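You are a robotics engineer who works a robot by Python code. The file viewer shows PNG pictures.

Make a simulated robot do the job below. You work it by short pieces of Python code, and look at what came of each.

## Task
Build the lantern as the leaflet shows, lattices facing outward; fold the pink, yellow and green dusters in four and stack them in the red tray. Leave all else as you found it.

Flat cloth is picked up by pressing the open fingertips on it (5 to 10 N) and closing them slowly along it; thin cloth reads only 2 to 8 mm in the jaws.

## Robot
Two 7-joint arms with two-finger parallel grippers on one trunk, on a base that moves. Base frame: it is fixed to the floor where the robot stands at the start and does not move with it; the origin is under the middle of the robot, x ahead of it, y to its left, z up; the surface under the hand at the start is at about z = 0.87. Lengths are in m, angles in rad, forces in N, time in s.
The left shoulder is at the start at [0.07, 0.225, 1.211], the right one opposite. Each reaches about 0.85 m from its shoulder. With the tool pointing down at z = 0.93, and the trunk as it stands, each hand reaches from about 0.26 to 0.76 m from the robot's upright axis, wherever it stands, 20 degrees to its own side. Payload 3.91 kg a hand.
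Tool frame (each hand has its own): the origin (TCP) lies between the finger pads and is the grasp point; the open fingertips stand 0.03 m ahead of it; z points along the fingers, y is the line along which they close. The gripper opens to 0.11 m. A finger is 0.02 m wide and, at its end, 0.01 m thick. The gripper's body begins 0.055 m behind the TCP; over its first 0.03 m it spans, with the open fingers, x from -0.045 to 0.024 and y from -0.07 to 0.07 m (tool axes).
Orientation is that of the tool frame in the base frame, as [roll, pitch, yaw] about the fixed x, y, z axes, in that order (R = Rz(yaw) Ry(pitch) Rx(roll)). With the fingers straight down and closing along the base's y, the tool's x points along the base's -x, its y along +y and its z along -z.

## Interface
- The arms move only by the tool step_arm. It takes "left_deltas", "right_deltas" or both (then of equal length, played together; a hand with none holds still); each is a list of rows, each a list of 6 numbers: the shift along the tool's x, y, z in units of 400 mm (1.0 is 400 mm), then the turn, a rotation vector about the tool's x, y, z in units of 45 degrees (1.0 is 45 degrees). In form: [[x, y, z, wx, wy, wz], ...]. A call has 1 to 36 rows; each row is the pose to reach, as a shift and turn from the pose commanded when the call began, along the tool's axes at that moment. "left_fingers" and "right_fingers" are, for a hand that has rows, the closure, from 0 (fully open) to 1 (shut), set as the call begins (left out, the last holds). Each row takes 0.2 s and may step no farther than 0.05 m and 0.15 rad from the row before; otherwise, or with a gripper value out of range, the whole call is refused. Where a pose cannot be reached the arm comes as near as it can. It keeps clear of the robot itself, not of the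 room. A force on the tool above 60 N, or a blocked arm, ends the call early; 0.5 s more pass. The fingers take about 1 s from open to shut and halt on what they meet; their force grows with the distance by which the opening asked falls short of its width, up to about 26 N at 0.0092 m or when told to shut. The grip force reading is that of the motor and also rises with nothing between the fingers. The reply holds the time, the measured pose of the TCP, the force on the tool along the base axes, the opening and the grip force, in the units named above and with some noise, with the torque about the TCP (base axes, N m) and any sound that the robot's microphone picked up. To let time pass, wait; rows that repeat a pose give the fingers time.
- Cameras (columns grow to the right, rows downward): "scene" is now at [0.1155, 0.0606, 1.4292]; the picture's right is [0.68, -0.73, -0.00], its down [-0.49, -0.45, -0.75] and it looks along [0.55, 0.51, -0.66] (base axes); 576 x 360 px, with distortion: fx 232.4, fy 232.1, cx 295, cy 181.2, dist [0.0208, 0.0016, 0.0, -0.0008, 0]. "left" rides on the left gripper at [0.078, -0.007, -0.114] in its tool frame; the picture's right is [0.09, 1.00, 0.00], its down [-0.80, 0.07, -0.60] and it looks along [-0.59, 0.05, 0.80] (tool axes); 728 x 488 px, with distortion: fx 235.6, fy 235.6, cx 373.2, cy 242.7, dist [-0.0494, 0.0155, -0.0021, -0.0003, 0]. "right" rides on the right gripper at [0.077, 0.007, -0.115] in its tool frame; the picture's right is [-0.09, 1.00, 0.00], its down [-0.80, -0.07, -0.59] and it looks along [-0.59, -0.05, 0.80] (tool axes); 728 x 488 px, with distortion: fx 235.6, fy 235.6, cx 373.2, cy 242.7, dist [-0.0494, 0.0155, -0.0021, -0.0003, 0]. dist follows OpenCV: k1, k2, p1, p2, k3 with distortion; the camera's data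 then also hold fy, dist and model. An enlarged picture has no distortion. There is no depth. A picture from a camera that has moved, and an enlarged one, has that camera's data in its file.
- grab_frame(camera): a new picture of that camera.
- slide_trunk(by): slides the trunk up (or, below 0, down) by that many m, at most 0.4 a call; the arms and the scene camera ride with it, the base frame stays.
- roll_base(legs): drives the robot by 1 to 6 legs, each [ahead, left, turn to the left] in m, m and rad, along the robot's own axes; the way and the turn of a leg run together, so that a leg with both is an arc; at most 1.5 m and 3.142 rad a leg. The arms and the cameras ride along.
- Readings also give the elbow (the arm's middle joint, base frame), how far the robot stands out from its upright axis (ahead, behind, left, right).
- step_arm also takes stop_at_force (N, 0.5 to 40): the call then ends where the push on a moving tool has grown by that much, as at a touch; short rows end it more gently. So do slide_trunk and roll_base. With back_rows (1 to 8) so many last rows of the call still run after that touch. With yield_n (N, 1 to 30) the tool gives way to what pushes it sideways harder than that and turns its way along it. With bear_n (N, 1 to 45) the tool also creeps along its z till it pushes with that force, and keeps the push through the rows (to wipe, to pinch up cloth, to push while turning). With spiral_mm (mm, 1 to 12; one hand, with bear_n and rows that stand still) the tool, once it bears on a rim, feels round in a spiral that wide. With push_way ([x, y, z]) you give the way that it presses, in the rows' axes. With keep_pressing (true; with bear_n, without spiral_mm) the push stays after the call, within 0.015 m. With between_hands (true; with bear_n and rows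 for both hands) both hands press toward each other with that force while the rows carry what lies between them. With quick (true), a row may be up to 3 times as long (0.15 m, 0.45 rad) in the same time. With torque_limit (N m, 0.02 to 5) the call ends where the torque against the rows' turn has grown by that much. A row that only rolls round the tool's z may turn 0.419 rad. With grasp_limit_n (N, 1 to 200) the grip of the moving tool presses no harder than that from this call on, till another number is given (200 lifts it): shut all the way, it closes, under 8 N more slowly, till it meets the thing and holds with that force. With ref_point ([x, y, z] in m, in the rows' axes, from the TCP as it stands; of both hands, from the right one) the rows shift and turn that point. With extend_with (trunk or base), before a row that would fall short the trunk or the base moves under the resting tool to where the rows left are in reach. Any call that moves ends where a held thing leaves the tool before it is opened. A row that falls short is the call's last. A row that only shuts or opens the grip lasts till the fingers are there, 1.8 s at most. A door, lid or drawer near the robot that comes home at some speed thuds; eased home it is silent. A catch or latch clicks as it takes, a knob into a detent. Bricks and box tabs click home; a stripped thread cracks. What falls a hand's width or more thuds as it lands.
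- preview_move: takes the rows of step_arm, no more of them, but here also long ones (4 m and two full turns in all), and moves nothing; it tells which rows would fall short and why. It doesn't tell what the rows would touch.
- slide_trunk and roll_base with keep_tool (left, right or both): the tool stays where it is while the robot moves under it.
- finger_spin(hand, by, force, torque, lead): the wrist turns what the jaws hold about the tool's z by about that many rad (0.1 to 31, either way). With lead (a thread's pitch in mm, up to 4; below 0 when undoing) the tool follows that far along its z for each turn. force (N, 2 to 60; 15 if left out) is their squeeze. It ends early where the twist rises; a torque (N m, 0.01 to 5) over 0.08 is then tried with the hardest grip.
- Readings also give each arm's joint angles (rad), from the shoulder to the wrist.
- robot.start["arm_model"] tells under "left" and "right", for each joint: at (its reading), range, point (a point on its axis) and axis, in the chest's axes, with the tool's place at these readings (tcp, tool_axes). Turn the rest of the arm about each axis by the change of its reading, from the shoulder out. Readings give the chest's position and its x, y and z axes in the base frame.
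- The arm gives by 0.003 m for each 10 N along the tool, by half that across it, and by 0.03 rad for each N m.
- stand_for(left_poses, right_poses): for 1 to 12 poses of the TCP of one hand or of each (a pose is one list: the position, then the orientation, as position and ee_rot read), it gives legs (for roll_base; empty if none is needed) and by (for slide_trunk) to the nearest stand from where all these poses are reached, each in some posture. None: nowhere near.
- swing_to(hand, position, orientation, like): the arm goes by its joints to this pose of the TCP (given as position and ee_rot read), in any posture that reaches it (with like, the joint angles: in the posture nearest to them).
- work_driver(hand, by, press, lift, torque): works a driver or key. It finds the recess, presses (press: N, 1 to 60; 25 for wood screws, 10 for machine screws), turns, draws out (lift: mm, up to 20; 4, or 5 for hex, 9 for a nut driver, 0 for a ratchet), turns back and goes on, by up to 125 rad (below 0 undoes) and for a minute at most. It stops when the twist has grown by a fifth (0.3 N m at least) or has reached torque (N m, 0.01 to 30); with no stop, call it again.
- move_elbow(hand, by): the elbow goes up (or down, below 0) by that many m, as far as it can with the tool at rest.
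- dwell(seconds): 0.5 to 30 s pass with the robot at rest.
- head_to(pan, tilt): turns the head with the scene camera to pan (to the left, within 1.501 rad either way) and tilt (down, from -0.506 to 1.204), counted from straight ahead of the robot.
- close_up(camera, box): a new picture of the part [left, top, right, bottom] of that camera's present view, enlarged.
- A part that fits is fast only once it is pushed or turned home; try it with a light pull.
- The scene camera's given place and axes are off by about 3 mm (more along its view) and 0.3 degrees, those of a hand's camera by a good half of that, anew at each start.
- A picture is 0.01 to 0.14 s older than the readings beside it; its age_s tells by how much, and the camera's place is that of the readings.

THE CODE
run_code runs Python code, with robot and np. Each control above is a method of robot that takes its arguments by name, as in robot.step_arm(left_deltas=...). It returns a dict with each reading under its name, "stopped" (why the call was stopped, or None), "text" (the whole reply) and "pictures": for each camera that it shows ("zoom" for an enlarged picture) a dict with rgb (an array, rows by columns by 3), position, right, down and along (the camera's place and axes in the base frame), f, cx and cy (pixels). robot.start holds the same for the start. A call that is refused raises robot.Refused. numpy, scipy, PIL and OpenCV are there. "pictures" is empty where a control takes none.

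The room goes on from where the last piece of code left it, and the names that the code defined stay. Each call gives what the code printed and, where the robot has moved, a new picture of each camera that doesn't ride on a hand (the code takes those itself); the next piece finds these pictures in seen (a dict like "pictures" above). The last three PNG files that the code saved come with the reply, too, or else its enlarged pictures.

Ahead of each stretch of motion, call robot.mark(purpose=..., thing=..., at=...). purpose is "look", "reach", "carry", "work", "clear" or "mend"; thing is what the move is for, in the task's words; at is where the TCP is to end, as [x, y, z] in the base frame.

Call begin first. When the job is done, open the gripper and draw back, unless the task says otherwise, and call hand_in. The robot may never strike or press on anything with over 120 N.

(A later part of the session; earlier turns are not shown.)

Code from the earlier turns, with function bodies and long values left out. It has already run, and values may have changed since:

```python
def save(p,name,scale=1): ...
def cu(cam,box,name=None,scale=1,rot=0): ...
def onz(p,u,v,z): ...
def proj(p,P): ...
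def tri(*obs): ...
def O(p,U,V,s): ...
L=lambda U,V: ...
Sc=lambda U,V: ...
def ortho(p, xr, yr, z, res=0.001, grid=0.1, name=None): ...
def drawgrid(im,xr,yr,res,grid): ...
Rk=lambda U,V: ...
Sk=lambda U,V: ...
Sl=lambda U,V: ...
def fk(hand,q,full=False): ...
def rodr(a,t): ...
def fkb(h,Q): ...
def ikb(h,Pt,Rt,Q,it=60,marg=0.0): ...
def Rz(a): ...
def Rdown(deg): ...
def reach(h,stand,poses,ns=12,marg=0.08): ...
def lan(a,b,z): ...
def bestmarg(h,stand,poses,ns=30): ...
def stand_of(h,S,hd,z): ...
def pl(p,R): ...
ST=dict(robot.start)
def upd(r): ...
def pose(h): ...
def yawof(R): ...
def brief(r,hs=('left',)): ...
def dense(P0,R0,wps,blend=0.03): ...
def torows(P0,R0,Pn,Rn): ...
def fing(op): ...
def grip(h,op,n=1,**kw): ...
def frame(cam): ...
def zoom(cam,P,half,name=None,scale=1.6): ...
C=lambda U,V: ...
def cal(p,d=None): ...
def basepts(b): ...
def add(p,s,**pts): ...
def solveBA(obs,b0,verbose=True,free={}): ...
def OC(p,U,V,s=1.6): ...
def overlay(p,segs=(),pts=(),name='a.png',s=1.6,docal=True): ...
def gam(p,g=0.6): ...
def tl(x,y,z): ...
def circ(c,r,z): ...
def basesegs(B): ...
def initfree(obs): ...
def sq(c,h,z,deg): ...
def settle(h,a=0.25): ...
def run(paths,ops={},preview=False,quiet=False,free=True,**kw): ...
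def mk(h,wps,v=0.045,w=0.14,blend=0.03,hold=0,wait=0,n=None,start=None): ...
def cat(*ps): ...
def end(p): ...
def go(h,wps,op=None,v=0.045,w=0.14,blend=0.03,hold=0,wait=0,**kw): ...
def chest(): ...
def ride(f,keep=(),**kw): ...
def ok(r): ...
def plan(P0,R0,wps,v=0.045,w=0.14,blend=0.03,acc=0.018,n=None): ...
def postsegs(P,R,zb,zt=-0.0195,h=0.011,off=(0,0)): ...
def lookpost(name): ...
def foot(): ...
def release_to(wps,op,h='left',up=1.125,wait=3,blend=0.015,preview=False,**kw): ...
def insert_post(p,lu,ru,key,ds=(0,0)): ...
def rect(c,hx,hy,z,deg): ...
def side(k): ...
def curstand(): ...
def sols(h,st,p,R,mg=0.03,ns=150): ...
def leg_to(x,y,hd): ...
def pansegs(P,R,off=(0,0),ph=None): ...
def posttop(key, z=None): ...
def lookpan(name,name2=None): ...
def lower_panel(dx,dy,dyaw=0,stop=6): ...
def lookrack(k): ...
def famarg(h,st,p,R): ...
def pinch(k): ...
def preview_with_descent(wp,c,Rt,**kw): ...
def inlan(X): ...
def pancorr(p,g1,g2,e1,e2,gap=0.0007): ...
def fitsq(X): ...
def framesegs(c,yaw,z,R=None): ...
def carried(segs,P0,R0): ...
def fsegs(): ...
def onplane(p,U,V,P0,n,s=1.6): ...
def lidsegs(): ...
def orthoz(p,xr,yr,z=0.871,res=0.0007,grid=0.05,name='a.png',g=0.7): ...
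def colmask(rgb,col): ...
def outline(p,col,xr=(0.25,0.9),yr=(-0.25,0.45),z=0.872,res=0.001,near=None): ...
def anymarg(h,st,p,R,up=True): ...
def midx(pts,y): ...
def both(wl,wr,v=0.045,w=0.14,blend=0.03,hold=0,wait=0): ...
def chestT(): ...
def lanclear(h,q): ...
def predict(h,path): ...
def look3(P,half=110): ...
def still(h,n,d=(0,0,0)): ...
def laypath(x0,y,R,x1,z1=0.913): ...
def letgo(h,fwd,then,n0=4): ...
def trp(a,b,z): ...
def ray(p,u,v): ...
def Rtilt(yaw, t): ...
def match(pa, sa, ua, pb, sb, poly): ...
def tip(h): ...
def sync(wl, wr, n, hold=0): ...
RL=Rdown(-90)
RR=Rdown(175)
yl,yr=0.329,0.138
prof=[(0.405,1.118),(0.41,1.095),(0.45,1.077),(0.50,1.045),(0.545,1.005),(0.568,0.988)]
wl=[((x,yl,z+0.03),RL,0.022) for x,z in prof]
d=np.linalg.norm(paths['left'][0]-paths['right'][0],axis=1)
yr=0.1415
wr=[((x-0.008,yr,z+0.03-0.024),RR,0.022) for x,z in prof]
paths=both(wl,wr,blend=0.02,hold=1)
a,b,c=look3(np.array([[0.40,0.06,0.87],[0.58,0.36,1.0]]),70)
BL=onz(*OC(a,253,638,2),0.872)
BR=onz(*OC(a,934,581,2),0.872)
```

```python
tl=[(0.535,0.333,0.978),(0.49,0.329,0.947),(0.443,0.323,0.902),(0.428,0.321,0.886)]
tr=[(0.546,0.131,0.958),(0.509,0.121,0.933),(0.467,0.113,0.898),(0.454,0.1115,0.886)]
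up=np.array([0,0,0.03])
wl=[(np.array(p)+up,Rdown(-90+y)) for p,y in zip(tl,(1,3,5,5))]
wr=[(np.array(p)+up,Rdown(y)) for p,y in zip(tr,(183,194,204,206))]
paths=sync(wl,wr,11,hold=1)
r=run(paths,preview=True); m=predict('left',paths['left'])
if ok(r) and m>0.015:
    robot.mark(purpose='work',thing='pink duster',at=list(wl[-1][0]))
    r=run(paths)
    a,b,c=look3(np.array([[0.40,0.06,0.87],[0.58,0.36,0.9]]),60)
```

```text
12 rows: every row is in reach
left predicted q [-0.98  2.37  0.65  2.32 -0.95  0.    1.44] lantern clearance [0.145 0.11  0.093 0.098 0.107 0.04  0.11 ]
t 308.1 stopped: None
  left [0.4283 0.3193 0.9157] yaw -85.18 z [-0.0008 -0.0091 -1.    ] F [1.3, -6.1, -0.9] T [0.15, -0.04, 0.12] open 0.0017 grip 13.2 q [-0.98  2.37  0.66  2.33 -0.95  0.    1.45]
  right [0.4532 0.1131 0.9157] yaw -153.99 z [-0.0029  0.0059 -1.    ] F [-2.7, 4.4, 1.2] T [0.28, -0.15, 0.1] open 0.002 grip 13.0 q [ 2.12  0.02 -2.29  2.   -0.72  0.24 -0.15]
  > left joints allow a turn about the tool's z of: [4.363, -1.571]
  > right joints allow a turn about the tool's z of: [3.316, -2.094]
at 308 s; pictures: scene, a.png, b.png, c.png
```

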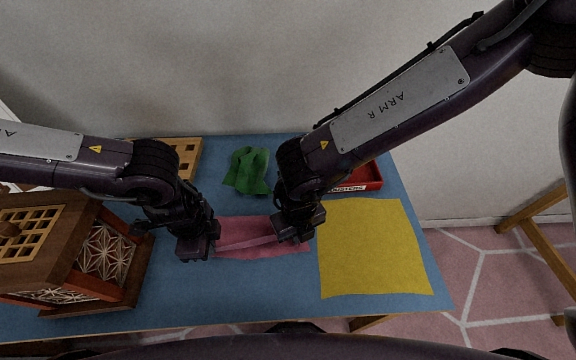

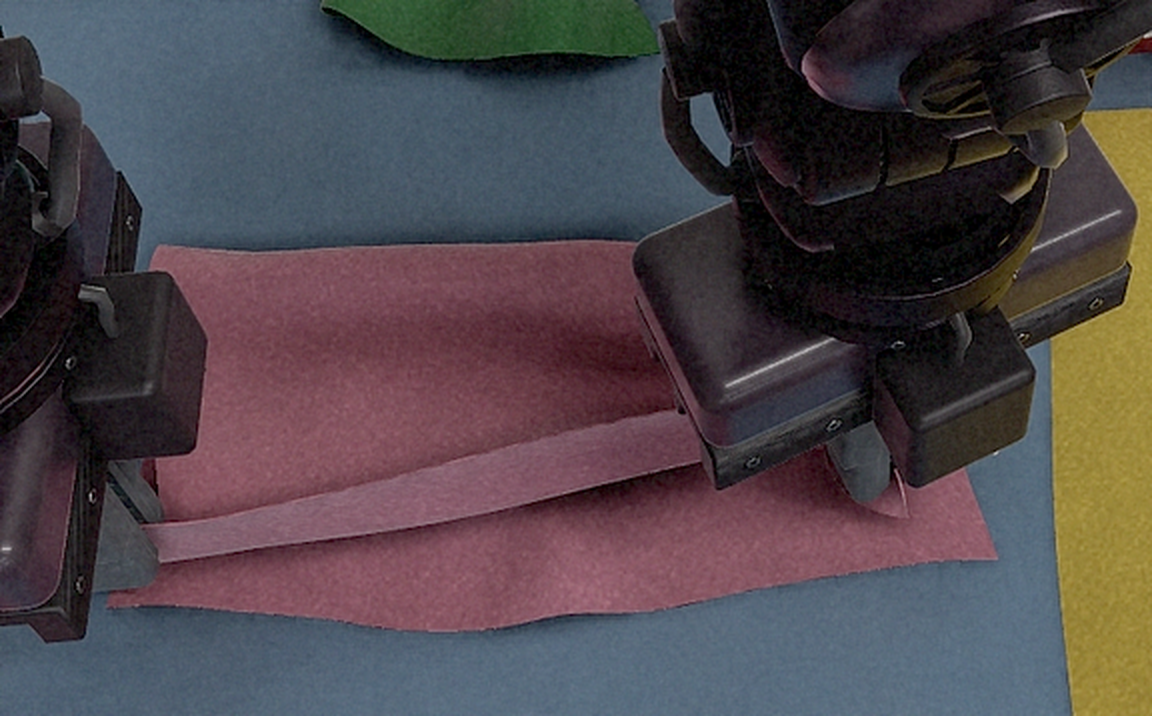

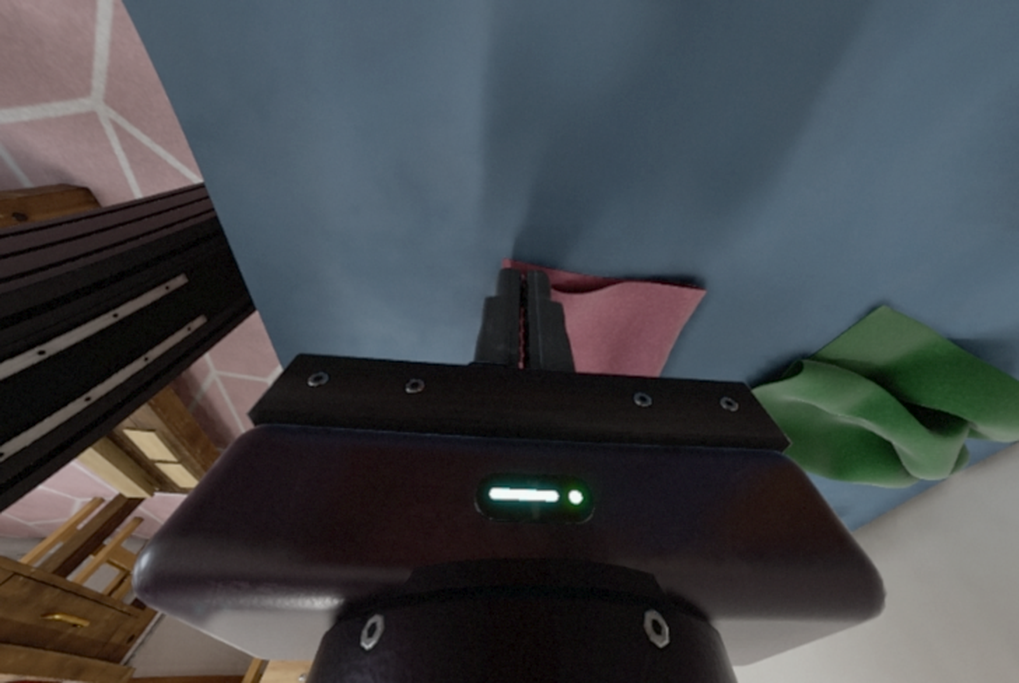

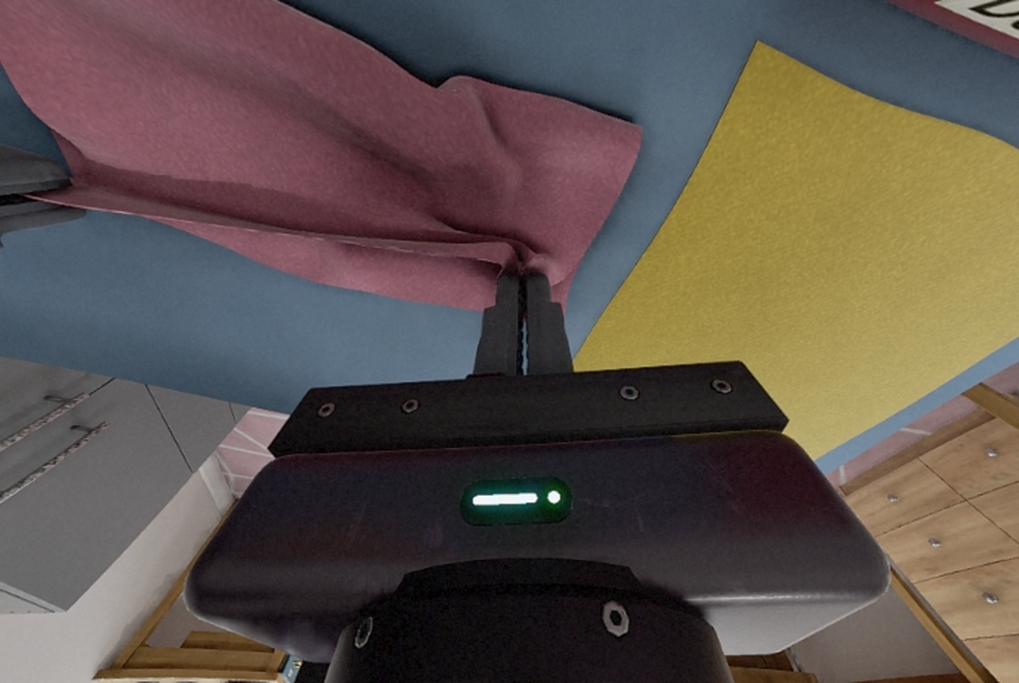

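```python
pl_=letgo('left',(-0.008,-0.002,0.001),[((0.44,0.31,0.985),Rdown(-130)),((0.47,0.30,0.99),Rdown(-174))])
pr_=letgo('right',(-0.008,0.0,0.001),[((0.47,0.0,1.0),Rdown(186))])
pr_[0][:4]+=np.array([0,0.004,0])*np.array([1,1,0.5,0.2])[:,None]
paths={'left':pl_,'right':pr_}
r=run(paths,preview=True); m=predict('left',paths['left'])
if ok(r) and m>0.015:
    robot.mark(purpose='clear',thing='pink duster',at=[0.47,0.30,0.99])
    r=run(paths,{'left':0.04,'right':0.04},grasp_limit_n=200)
    a,b,c=look3(np.array([[0.40,0.06,0.87],[0.58,0.36,0.9]]),60)
```

```text
20 rows: every row is in reach
left predicted q [-0.75  2.5   0.68  2.24 -0.93  0.3  -0.05] lantern clearance [0.145 0.11  0.093 0.1   0.084 0.042 0.113]
t 312.7 stopped: None
  left [0.47   0.3004 0.9891] yaw -174.10 z [-0.0004  0.0036 -1.    ] F [-0.7, 0.3, 0.0] T [0.15, -0.04, 0.07] open 0.0397 grip 0.1 q [-0.83  2.43  0.79  2.25 -1.05  0.26 -0.07]
  right [ 0.4697 -0.0011  0.9996] yaw -174.21 z [-0.002   0.0002 -1.    ] F [-2.5, -0.8, 0.4] T [0.08, -0.39, 0.03] open 0.04 grip 0.1 q [ 2.27  0.52 -2.24  2.2  -1.    0.33 -0.11]
  > left joints allow a turn about the tool's z of: [2.967, -3.142]
  > right joints allow a turn about the tool's z of: [3.142, -2.967]
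at 313 s; pictures: scene, a.png, b.png, c.png
```

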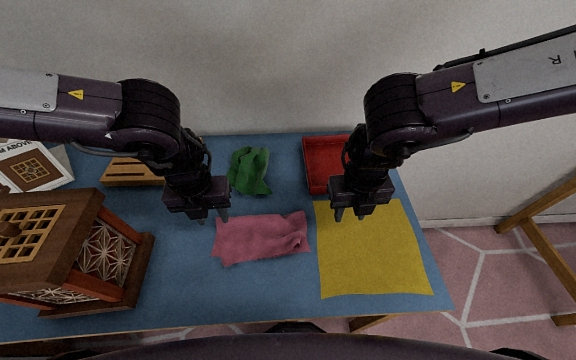

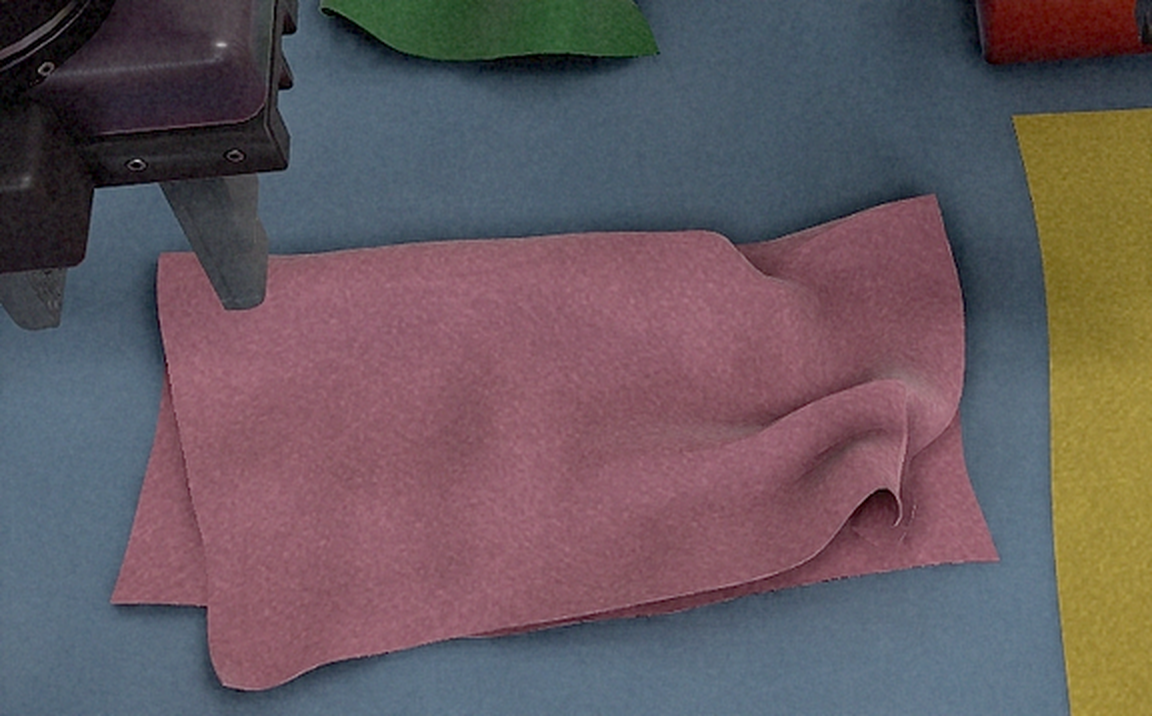

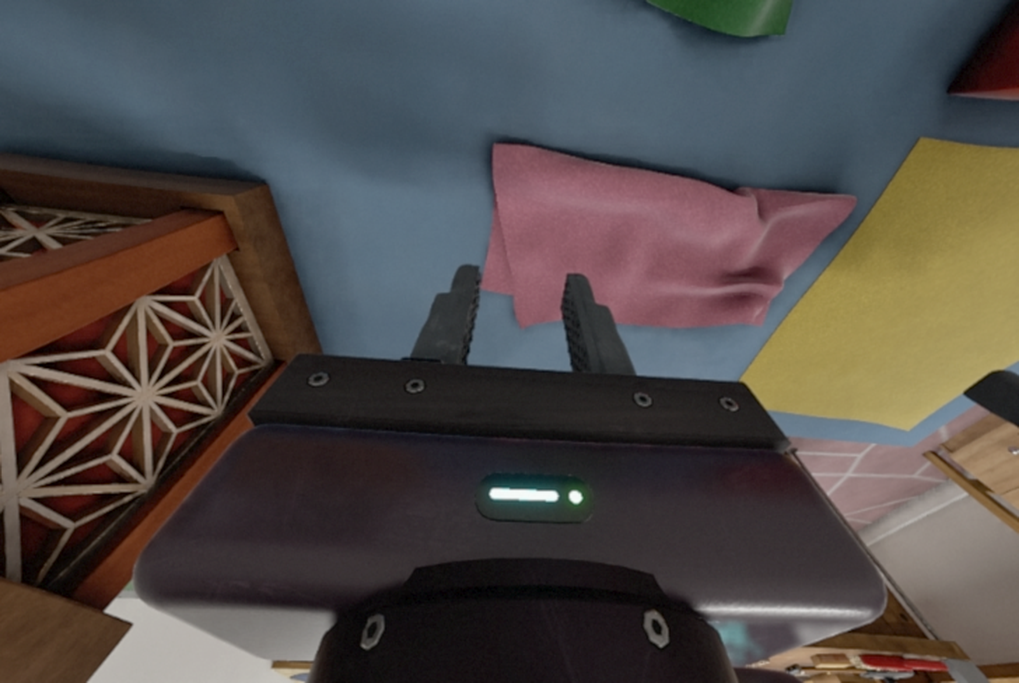

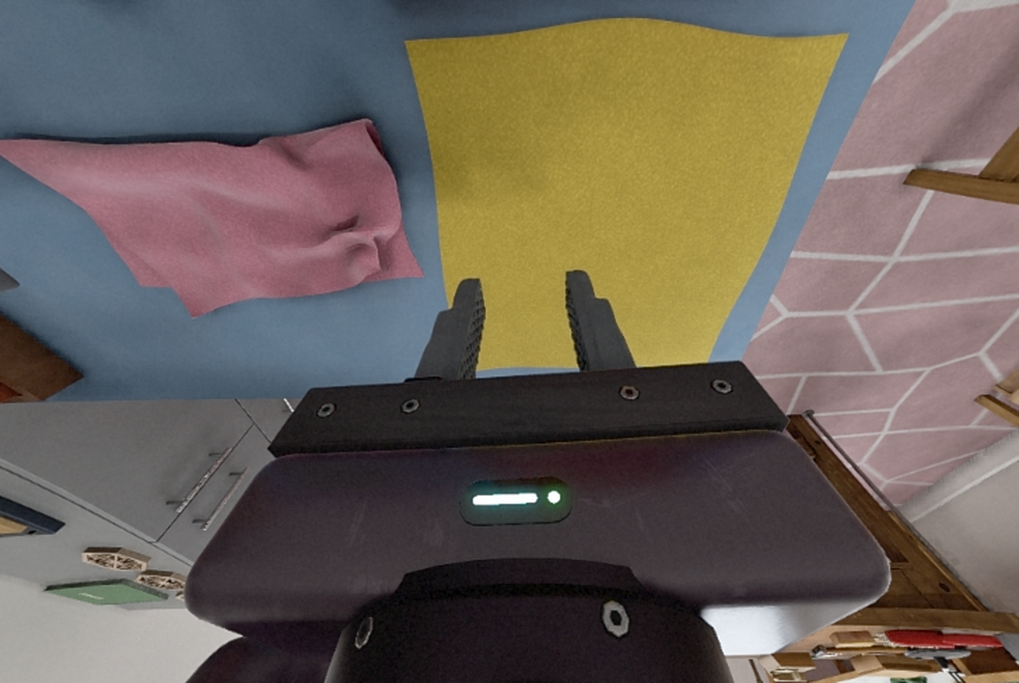

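```python
p=zoom('scene',np.array([[0.46,0.115,0.88]]),25); save(gam(p,0.6),'a.png',2)
p=zoom('right',np.array([[0.47,0.115,0.88]]),60); save(gam(p,0.6),'b.png',1.5)
_=orthoz(a,(0.36,0.58),(0.05,0.36),z=0.876,res=0.0003,name='c.png')
```

```text
at 313 s; pictures: a.png, b.png, c.png
```

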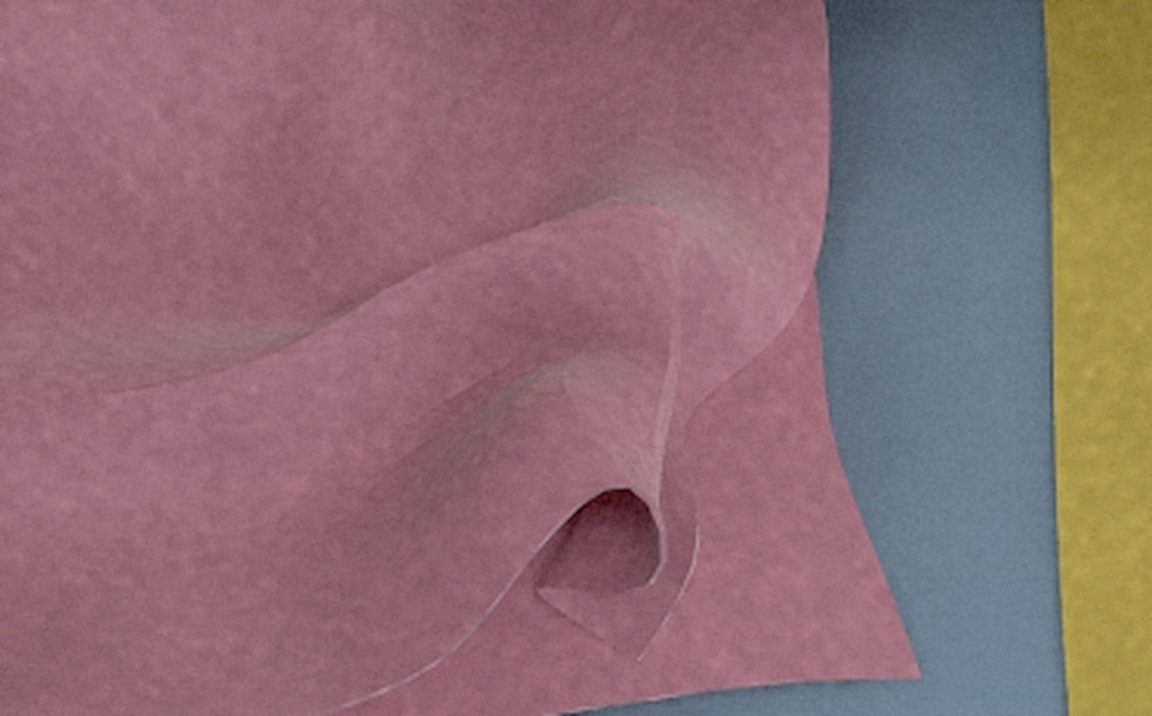

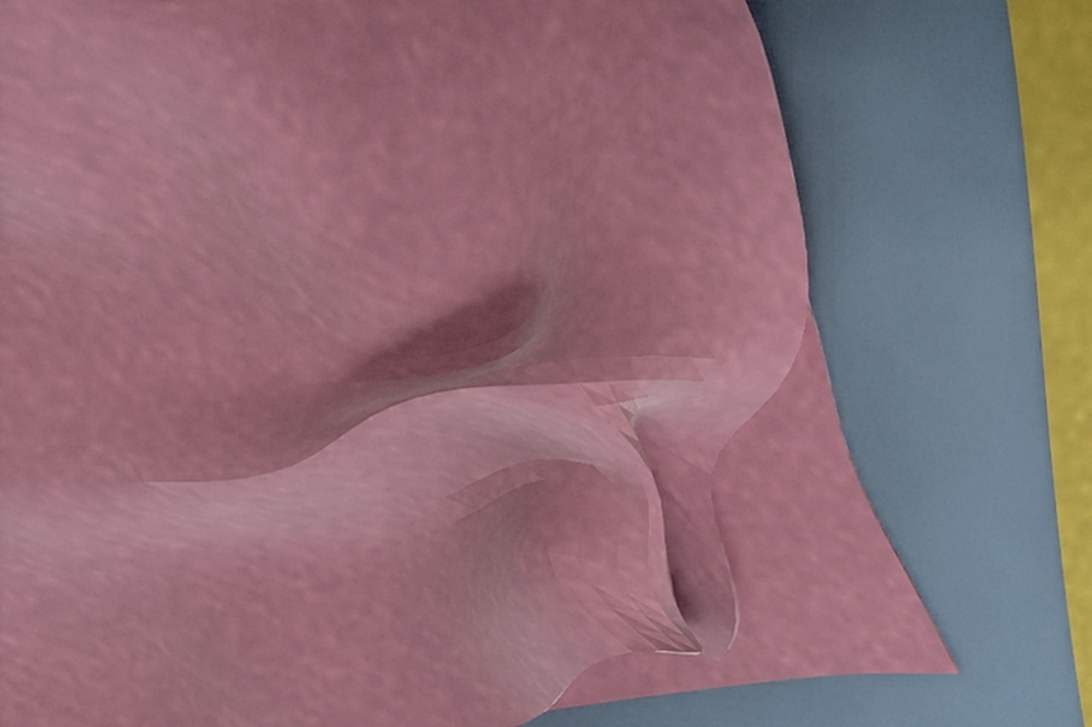

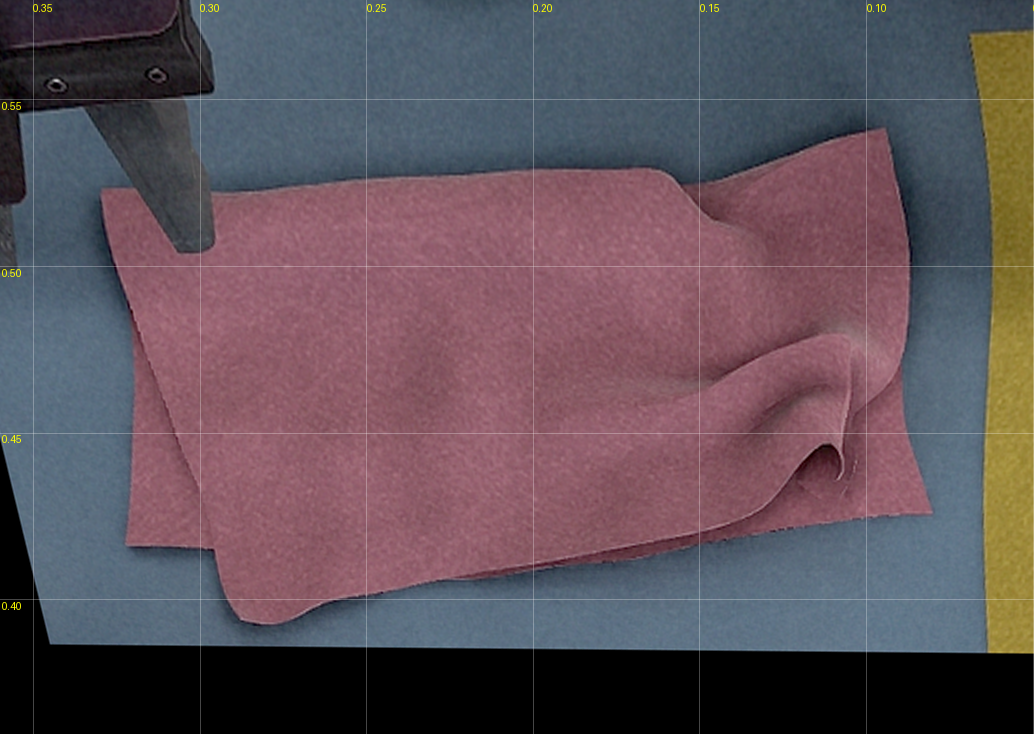

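```python
RL=Rdown(-174)
robot.mark(purpose='reach',thing='pink duster',at=[0.462,0.299,0.902])
r=go('left',[((0.463,0.299,0.95),RL,0.03),((0.462,0.299,0.916),RL,0.02)],op=0.034,blend=0.015)
r=run({'left':still('left',7,(0,0,-0.010))},bear_n=7,keep_pressing=True)
b=cu('left',[250,100,500,268]); save(gam(b,0.6),'b.png',1.4)
```

```text
t 314.2 stopped: None
  left [0.4615 0.2998 0.9158] yaw -173.98 z [-0.0004  0.0036 -1.    ] F [1.1, -0.7, 2.3] T [0.28, 0.21, 0.17] open 0.0339 grip 0.1 q [-1.03  2.48  0.72  2.21 -0.94  0.07 -0.08]
  > left joints allow a turn about the tool's z of: [2.967, -3.142]
t 316.1 stopped: None
  left [0.4618 0.2996 0.9026] yaw -173.98 z [-0.0004  0.0036 -1.    ] F [0.3, 0.7, 0.9] T [0.1, 0.23, 0.15] open 0.0339 grip 0.1 q [-1.06  2.5   0.7   2.18 -0.91  0.04 -0.09]
  > left joints allow a turn about the tool's z of: [2.793, -3.142]
at 316 s; pictures: scene, b.png
```

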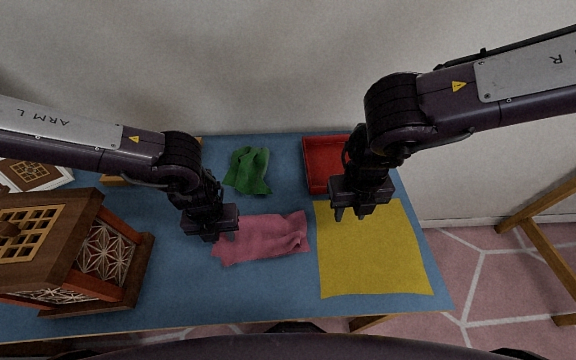

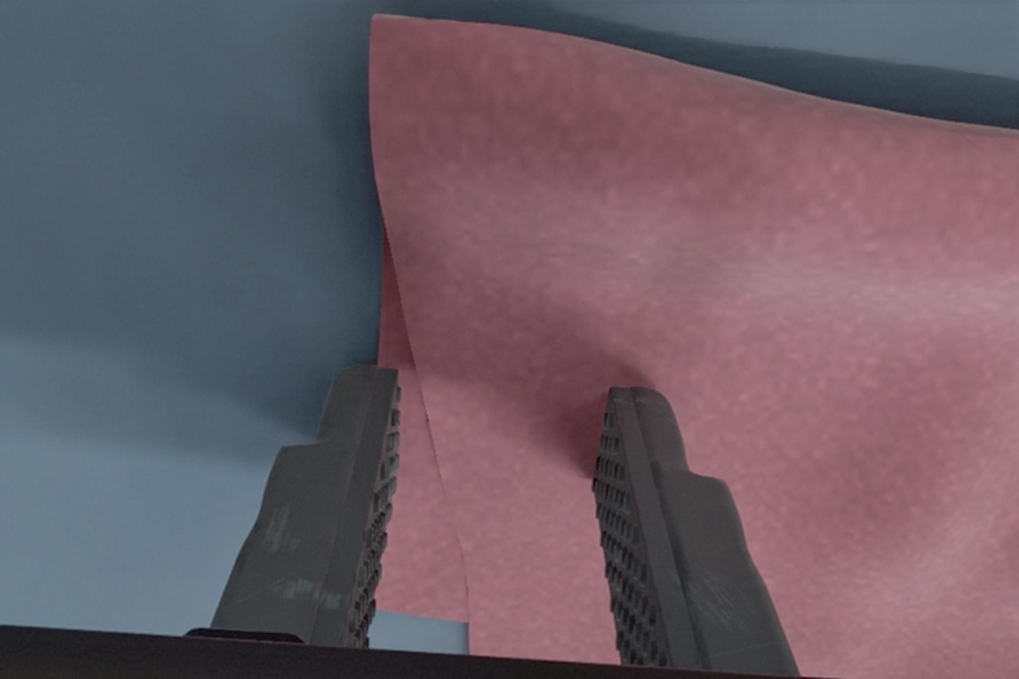

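```python
r=run({'left':still('left',4)},bear_n=7,keep_pressing=True)
if ST['left_contact_force'][2]>4.5:
    r=run({'left':still('left',6)},{'left':0.0},bear_n=7,grasp_limit_n=7.5)
b=cu('left',[250,100,500,268]); save(gam(b,0.6),'b.png',1.4)
a=zoom('scene',np.array([[0.40,0.06,0.87],[0.58,0.36,0.9]]),60); save(gam(a,0.7),'a.png',2)
```

```text
t 317.0 stopped: None
  left [0.4619 0.2995 0.9015] yaw -174.10 z [-0.      0.0004 -1.    ] F [-0.8, 1.3, 8.2] T [-0.05, 0.17, 0.21] open 0.0339 grip 0.1 q [-1.07  2.49  0.7   2.18 -0.91  0.04 -0.09]
  > left joints allow a turn about the tool's z of: [2.793, -3.142]
t 320.1 stopped: None
  left [0.462  0.2999 0.9022] yaw -173.93 z [-0.0001  0.0006 -1.    ] F [0.2, -0.5, 6.3] T [0.32, 0.4, -0.05] open 0.0099 grip 5.7 q [-1.06  2.49  0.7   2.18 -0.91  0.04 -0.09]
  > left joints allow a turn about the tool's z of: [2.793, -3.142]
at 320 s; pictures: scene, b.png, a.png
```

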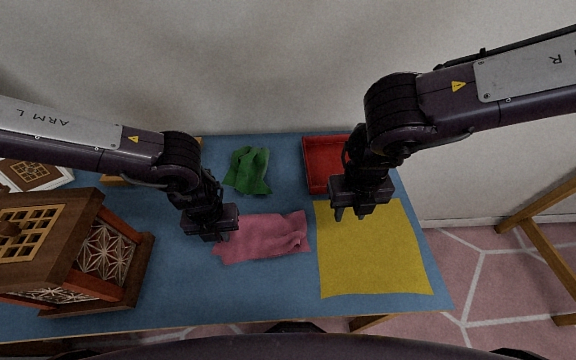

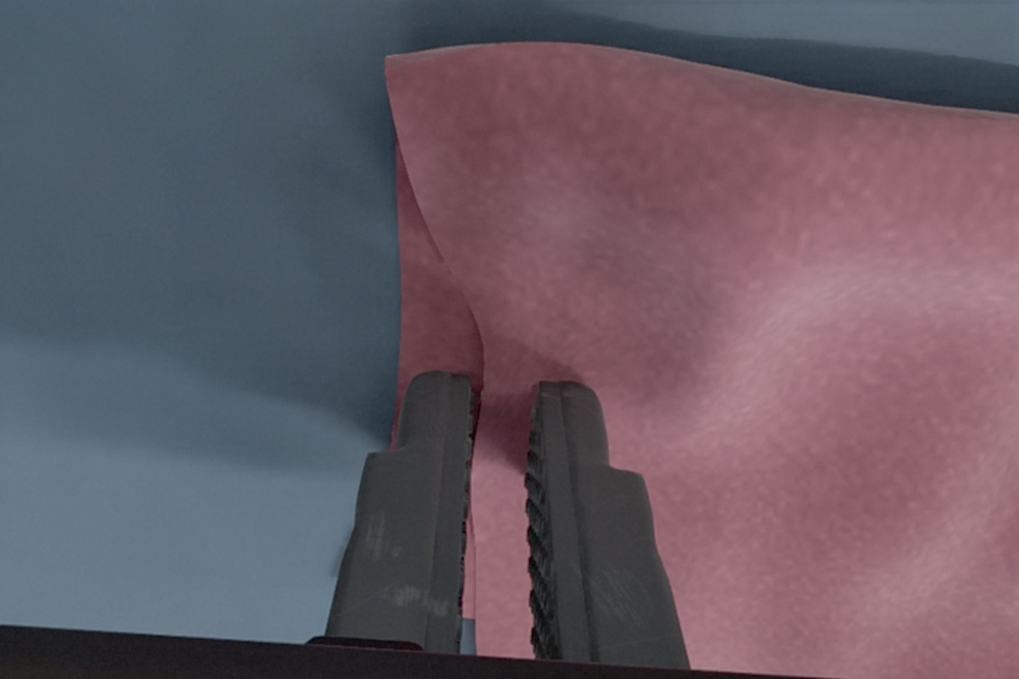

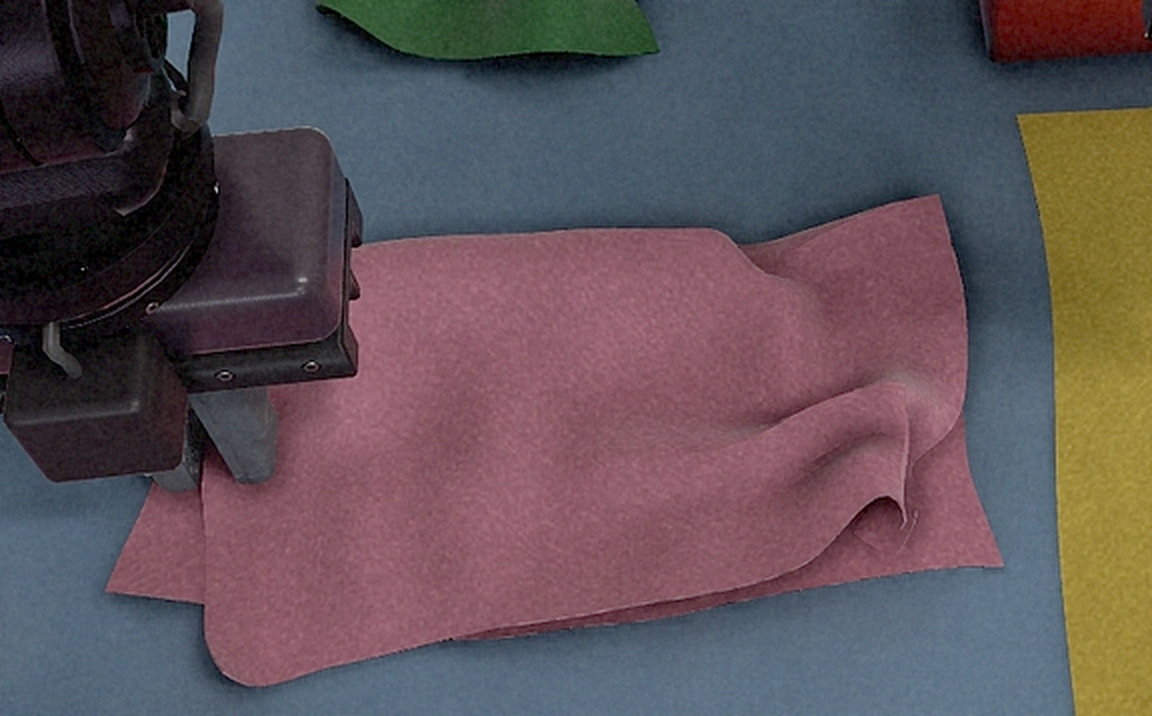

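```python
r=run({'left':still('left',2)},{'left':0.0},bear_n=7,grasp_limit_n=14)
robot.mark(purpose='work',thing='pink duster',at=[0.464,0.288,0.942])
r=go('left',[((0.4625,0.297,0.922),RL,0.012),((0.464,0.288,0.942),RL,0.012)],blend=0.01)
b=cu('left',[250,100,500,268]); save(gam(b,0.6),'b.png',1.4)
a=zoom('scene',np.array([[0.40,0.06,0.87],[0.58,0.36,0.9]]),60); save(gam(a,0.7),'a.png',2)
c=zoom('right',np.array([[0.42,0.3,0.89],[0.52,0.3,0.89]]),70); save(gam(c,0.6),'c.png',1.4)
```

```text
t 320.8 stopped: None
  left [0.4607 0.2989 0.9039] yaw -173.98 z [-0.0028 -0.0019 -1.    ] F [-1.2, 0.1, 8.7] T [0.17, 0.38, 0.13] open 0.0055 grip 16.0 q [-1.06  2.49  0.7   2.19 -0.91  0.05 -0.09]
  > left joints allow a turn about the tool's z of: [2.793, -3.142]
t 322.2 stopped: None
  left [0.4637 0.2884 0.9386] yaw -174.10 z [ 0.0026  0.0039 -1.    ] F [0.0, -0.5, -0.1] T [0.04, 0.09, 0.11] open 0.0017 grip 12.6 q [-0.97  2.5   0.75  2.22 -0.96  0.13 -0.03]
  > left joints allow a turn about the tool's z of: [2.967, -2.967]
at 322 s; pictures: scene, b.png, a.png, c.png
```

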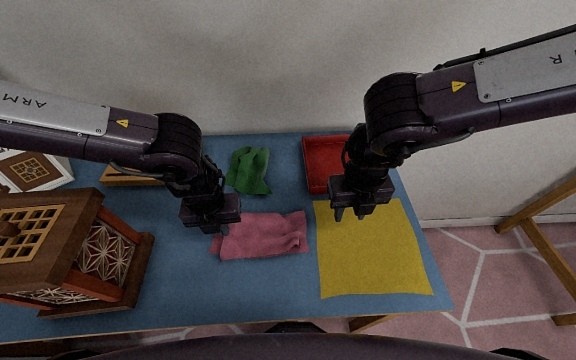

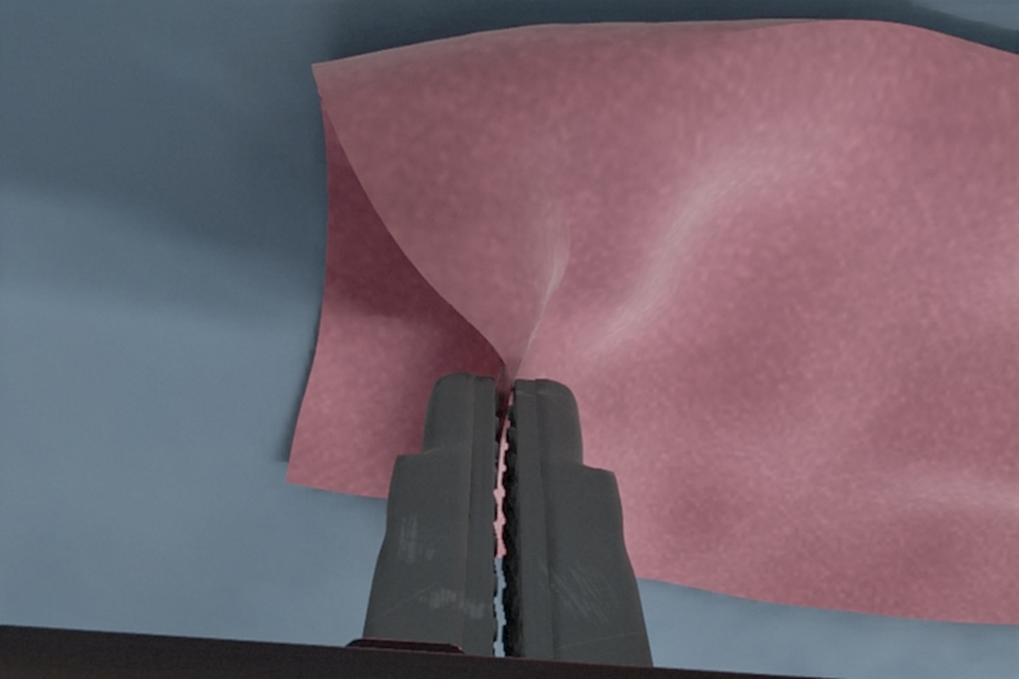

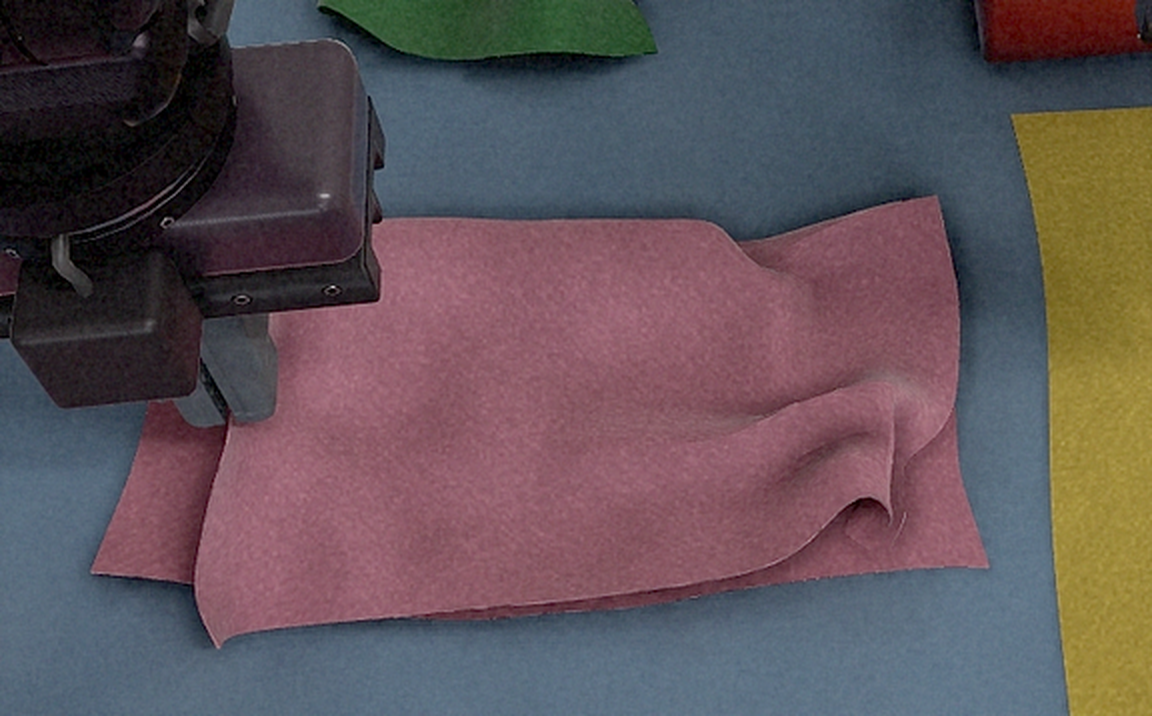

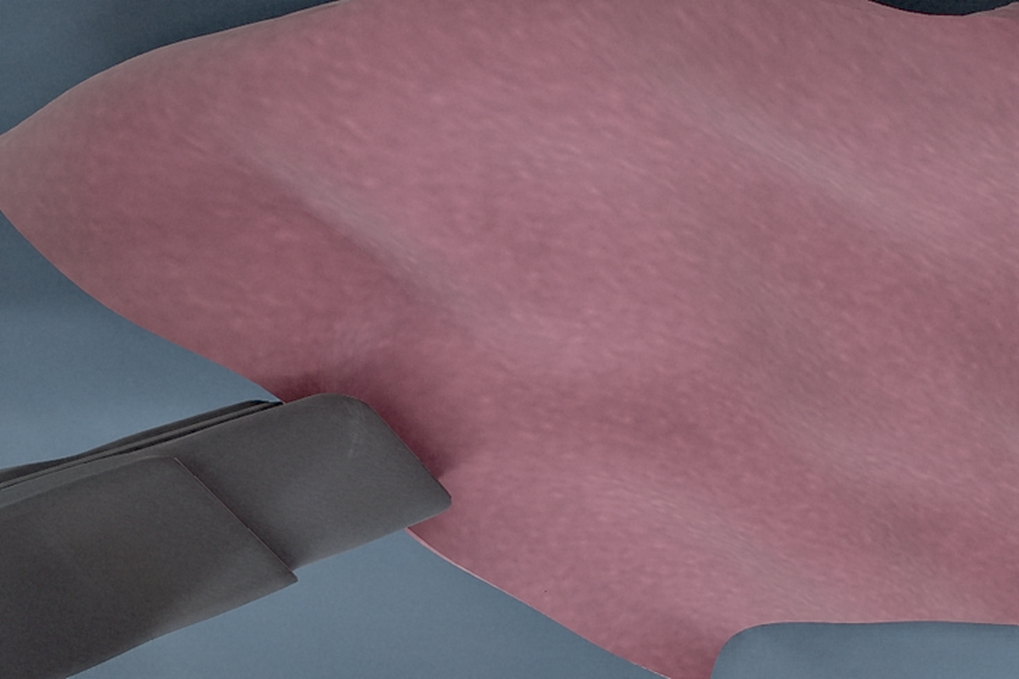

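```python
_=orthoz(a,(0.37,0.57),(0.05,0.36),z=0.875,res=0.0003,name='c.png')
b['cam']='left'
print('BL',onz(*OC(b,287,484,1.4),0.872),'edge',onz(*OC(b,318,345,1.4),0.872),onz(*OC(b,327,200,1.4),0.872))
c=zoom('right',np.array([[0.47,0.115,0.88]]),60); _=orthoz(c,(0.40,0.56),(0.05,0.19),z=0.876,res=0.0002,grid=0.02,name='b.png',g=0.6)
```

```text
BL [0.4229 0.3297 0.872 ] edge [0.4571 0.3254 0.872 ] [0.4858 0.3258 0.872 ]
at 322 s; pictures: c.png, b.png
```

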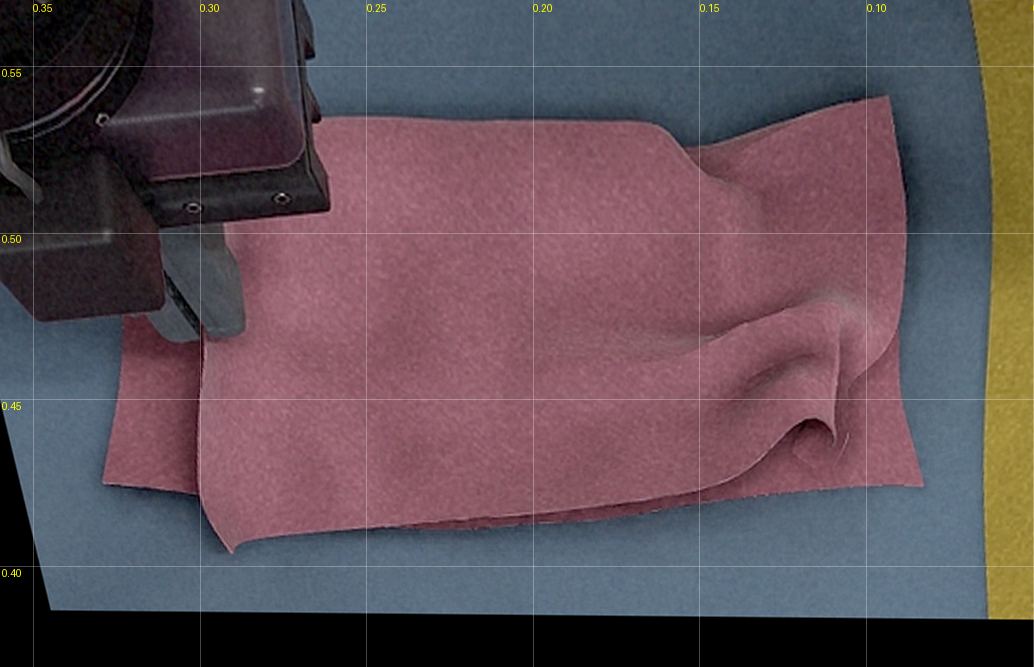

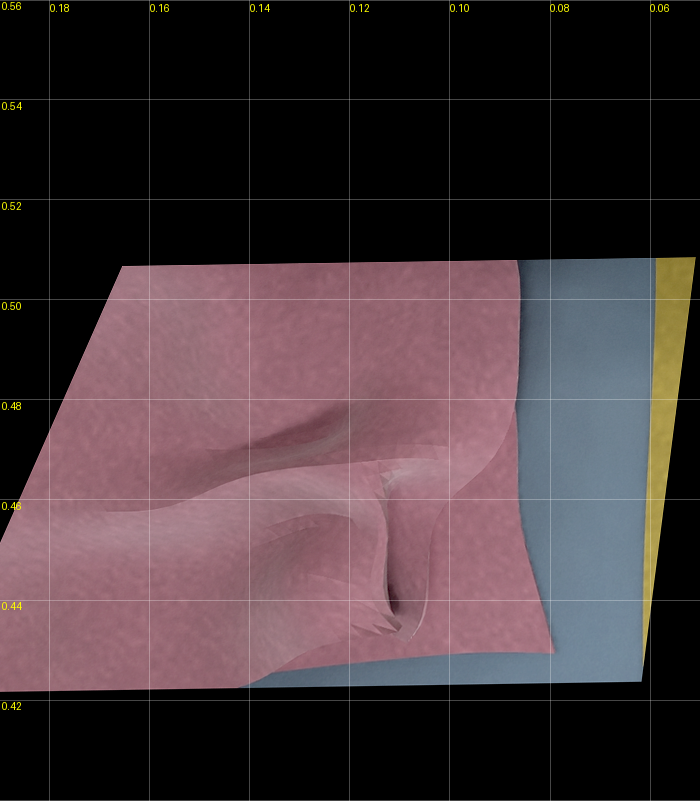

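```python
RR=Rdown(182)
robot.mark(purpose='mend',thing='pink duster',at=[0.455,0.098,0.903])
r=go('right',[((0.457,0.09,0.965),RR,0.04),((0.455,0.094,0.93),RR,0.02),((0.455,0.098,0.912),RR,0.015)],op=0.005,blend=0.02)
r=run({'right':still('right',6,(0,0,-0.009))},bear_n=5,keep_pressing=True)
c=cu('right',[250,100,500,268]); save(gam(c,0.6),'c.png',1.4)
```

```text
t 324.0 stopped: None
  right [0.4549 0.0979 0.9113] yaw -177.99 z [-0.0018 -0.0057 -1.    ] F [-1.6, -1.0, 0.9] T [0.08, -0.11, 0.11] open 0.0041 grip 0.0 q [ 1.98  0.15 -2.19  2.   -0.92  0.16  0.16]
  > right joints allow a turn about the tool's z of: [2.967, -3.316]
t 325.3 stopped: None
  right [0.4547 0.0976 0.9024] yaw -177.99 z [ 0.0001 -0.0036 -1.    ] F [-1.7, -1.9, 8.1] T [0.22, 0.0, 0.02] open 0.0041 grip 0.1 q [ 1.96  0.14 -2.2   1.99 -0.91  0.14  0.16]
  > right joints allow a turn about the tool's z of: [2.967, -3.316]
at 325 s; pictures: scene, c.png
```

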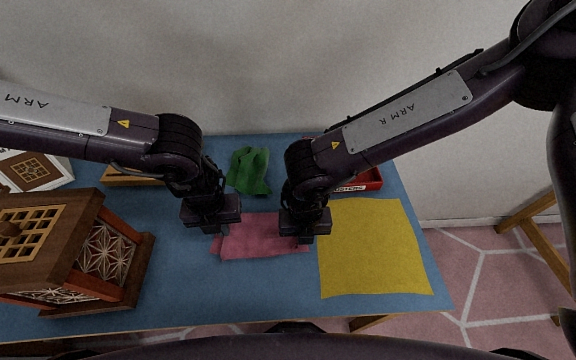

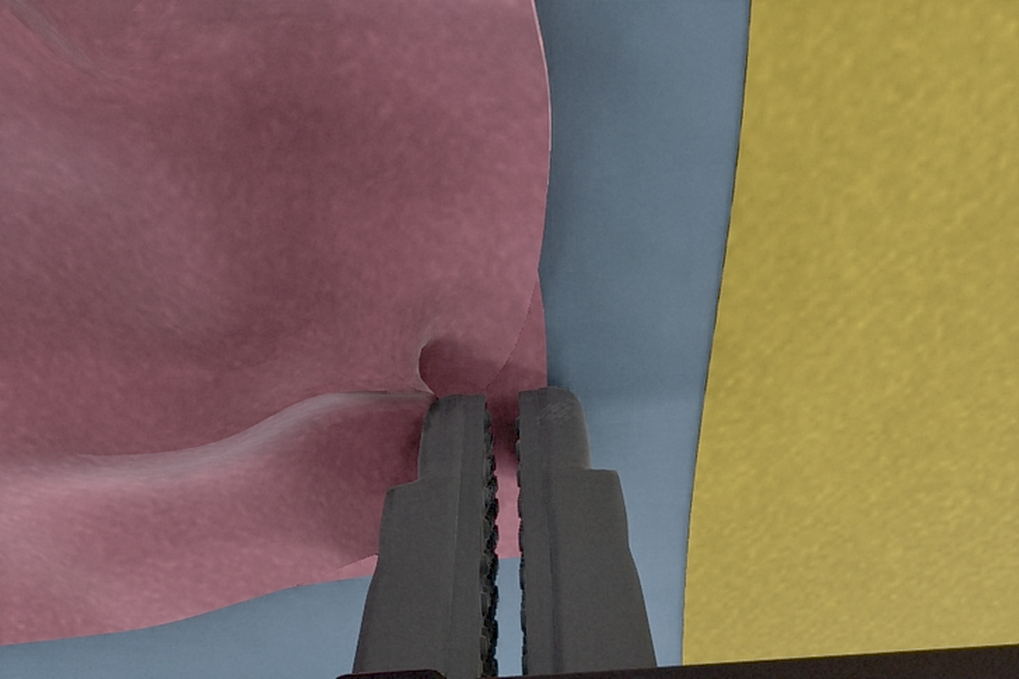

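```python
robot.mark(purpose='mend',thing='pink duster',at=[0.474,0.328,0.918])
r=go('left',[((0.470,0.315,0.93),RL,0.01),((0.474,0.329,0.918),RL,0.006)],blend=0.01,hold=1)
b=cu('left',[250,100,500,268]); save(gam(b,0.6),'b.png',1.4)
a=zoom('scene',np.array([[0.40,0.06,0.87],[0.58,0.36,0.9]]),60); save(gam(a,0.7),'a.png',2)
c=frame('right'); save(gam(c,0.6),'c.png',1.4)
```

```text
t 328.0 stopped: None
  left [0.4742 0.3294 0.9153] yaw -173.98 z [ 0.0026  0.0039 -1.    ] F [0.7, 0.6, 0.5] T [0.1, 0.21, 0.1] open 0.0017 grip 13.2 q [-0.98  2.42  0.64  2.17 -0.92  0.08 -0.18]
  > left joints allow a turn about the tool's z of: [2.793, -3.142]
at 328 s; pictures: scene, b.png, a.png, c.png
```

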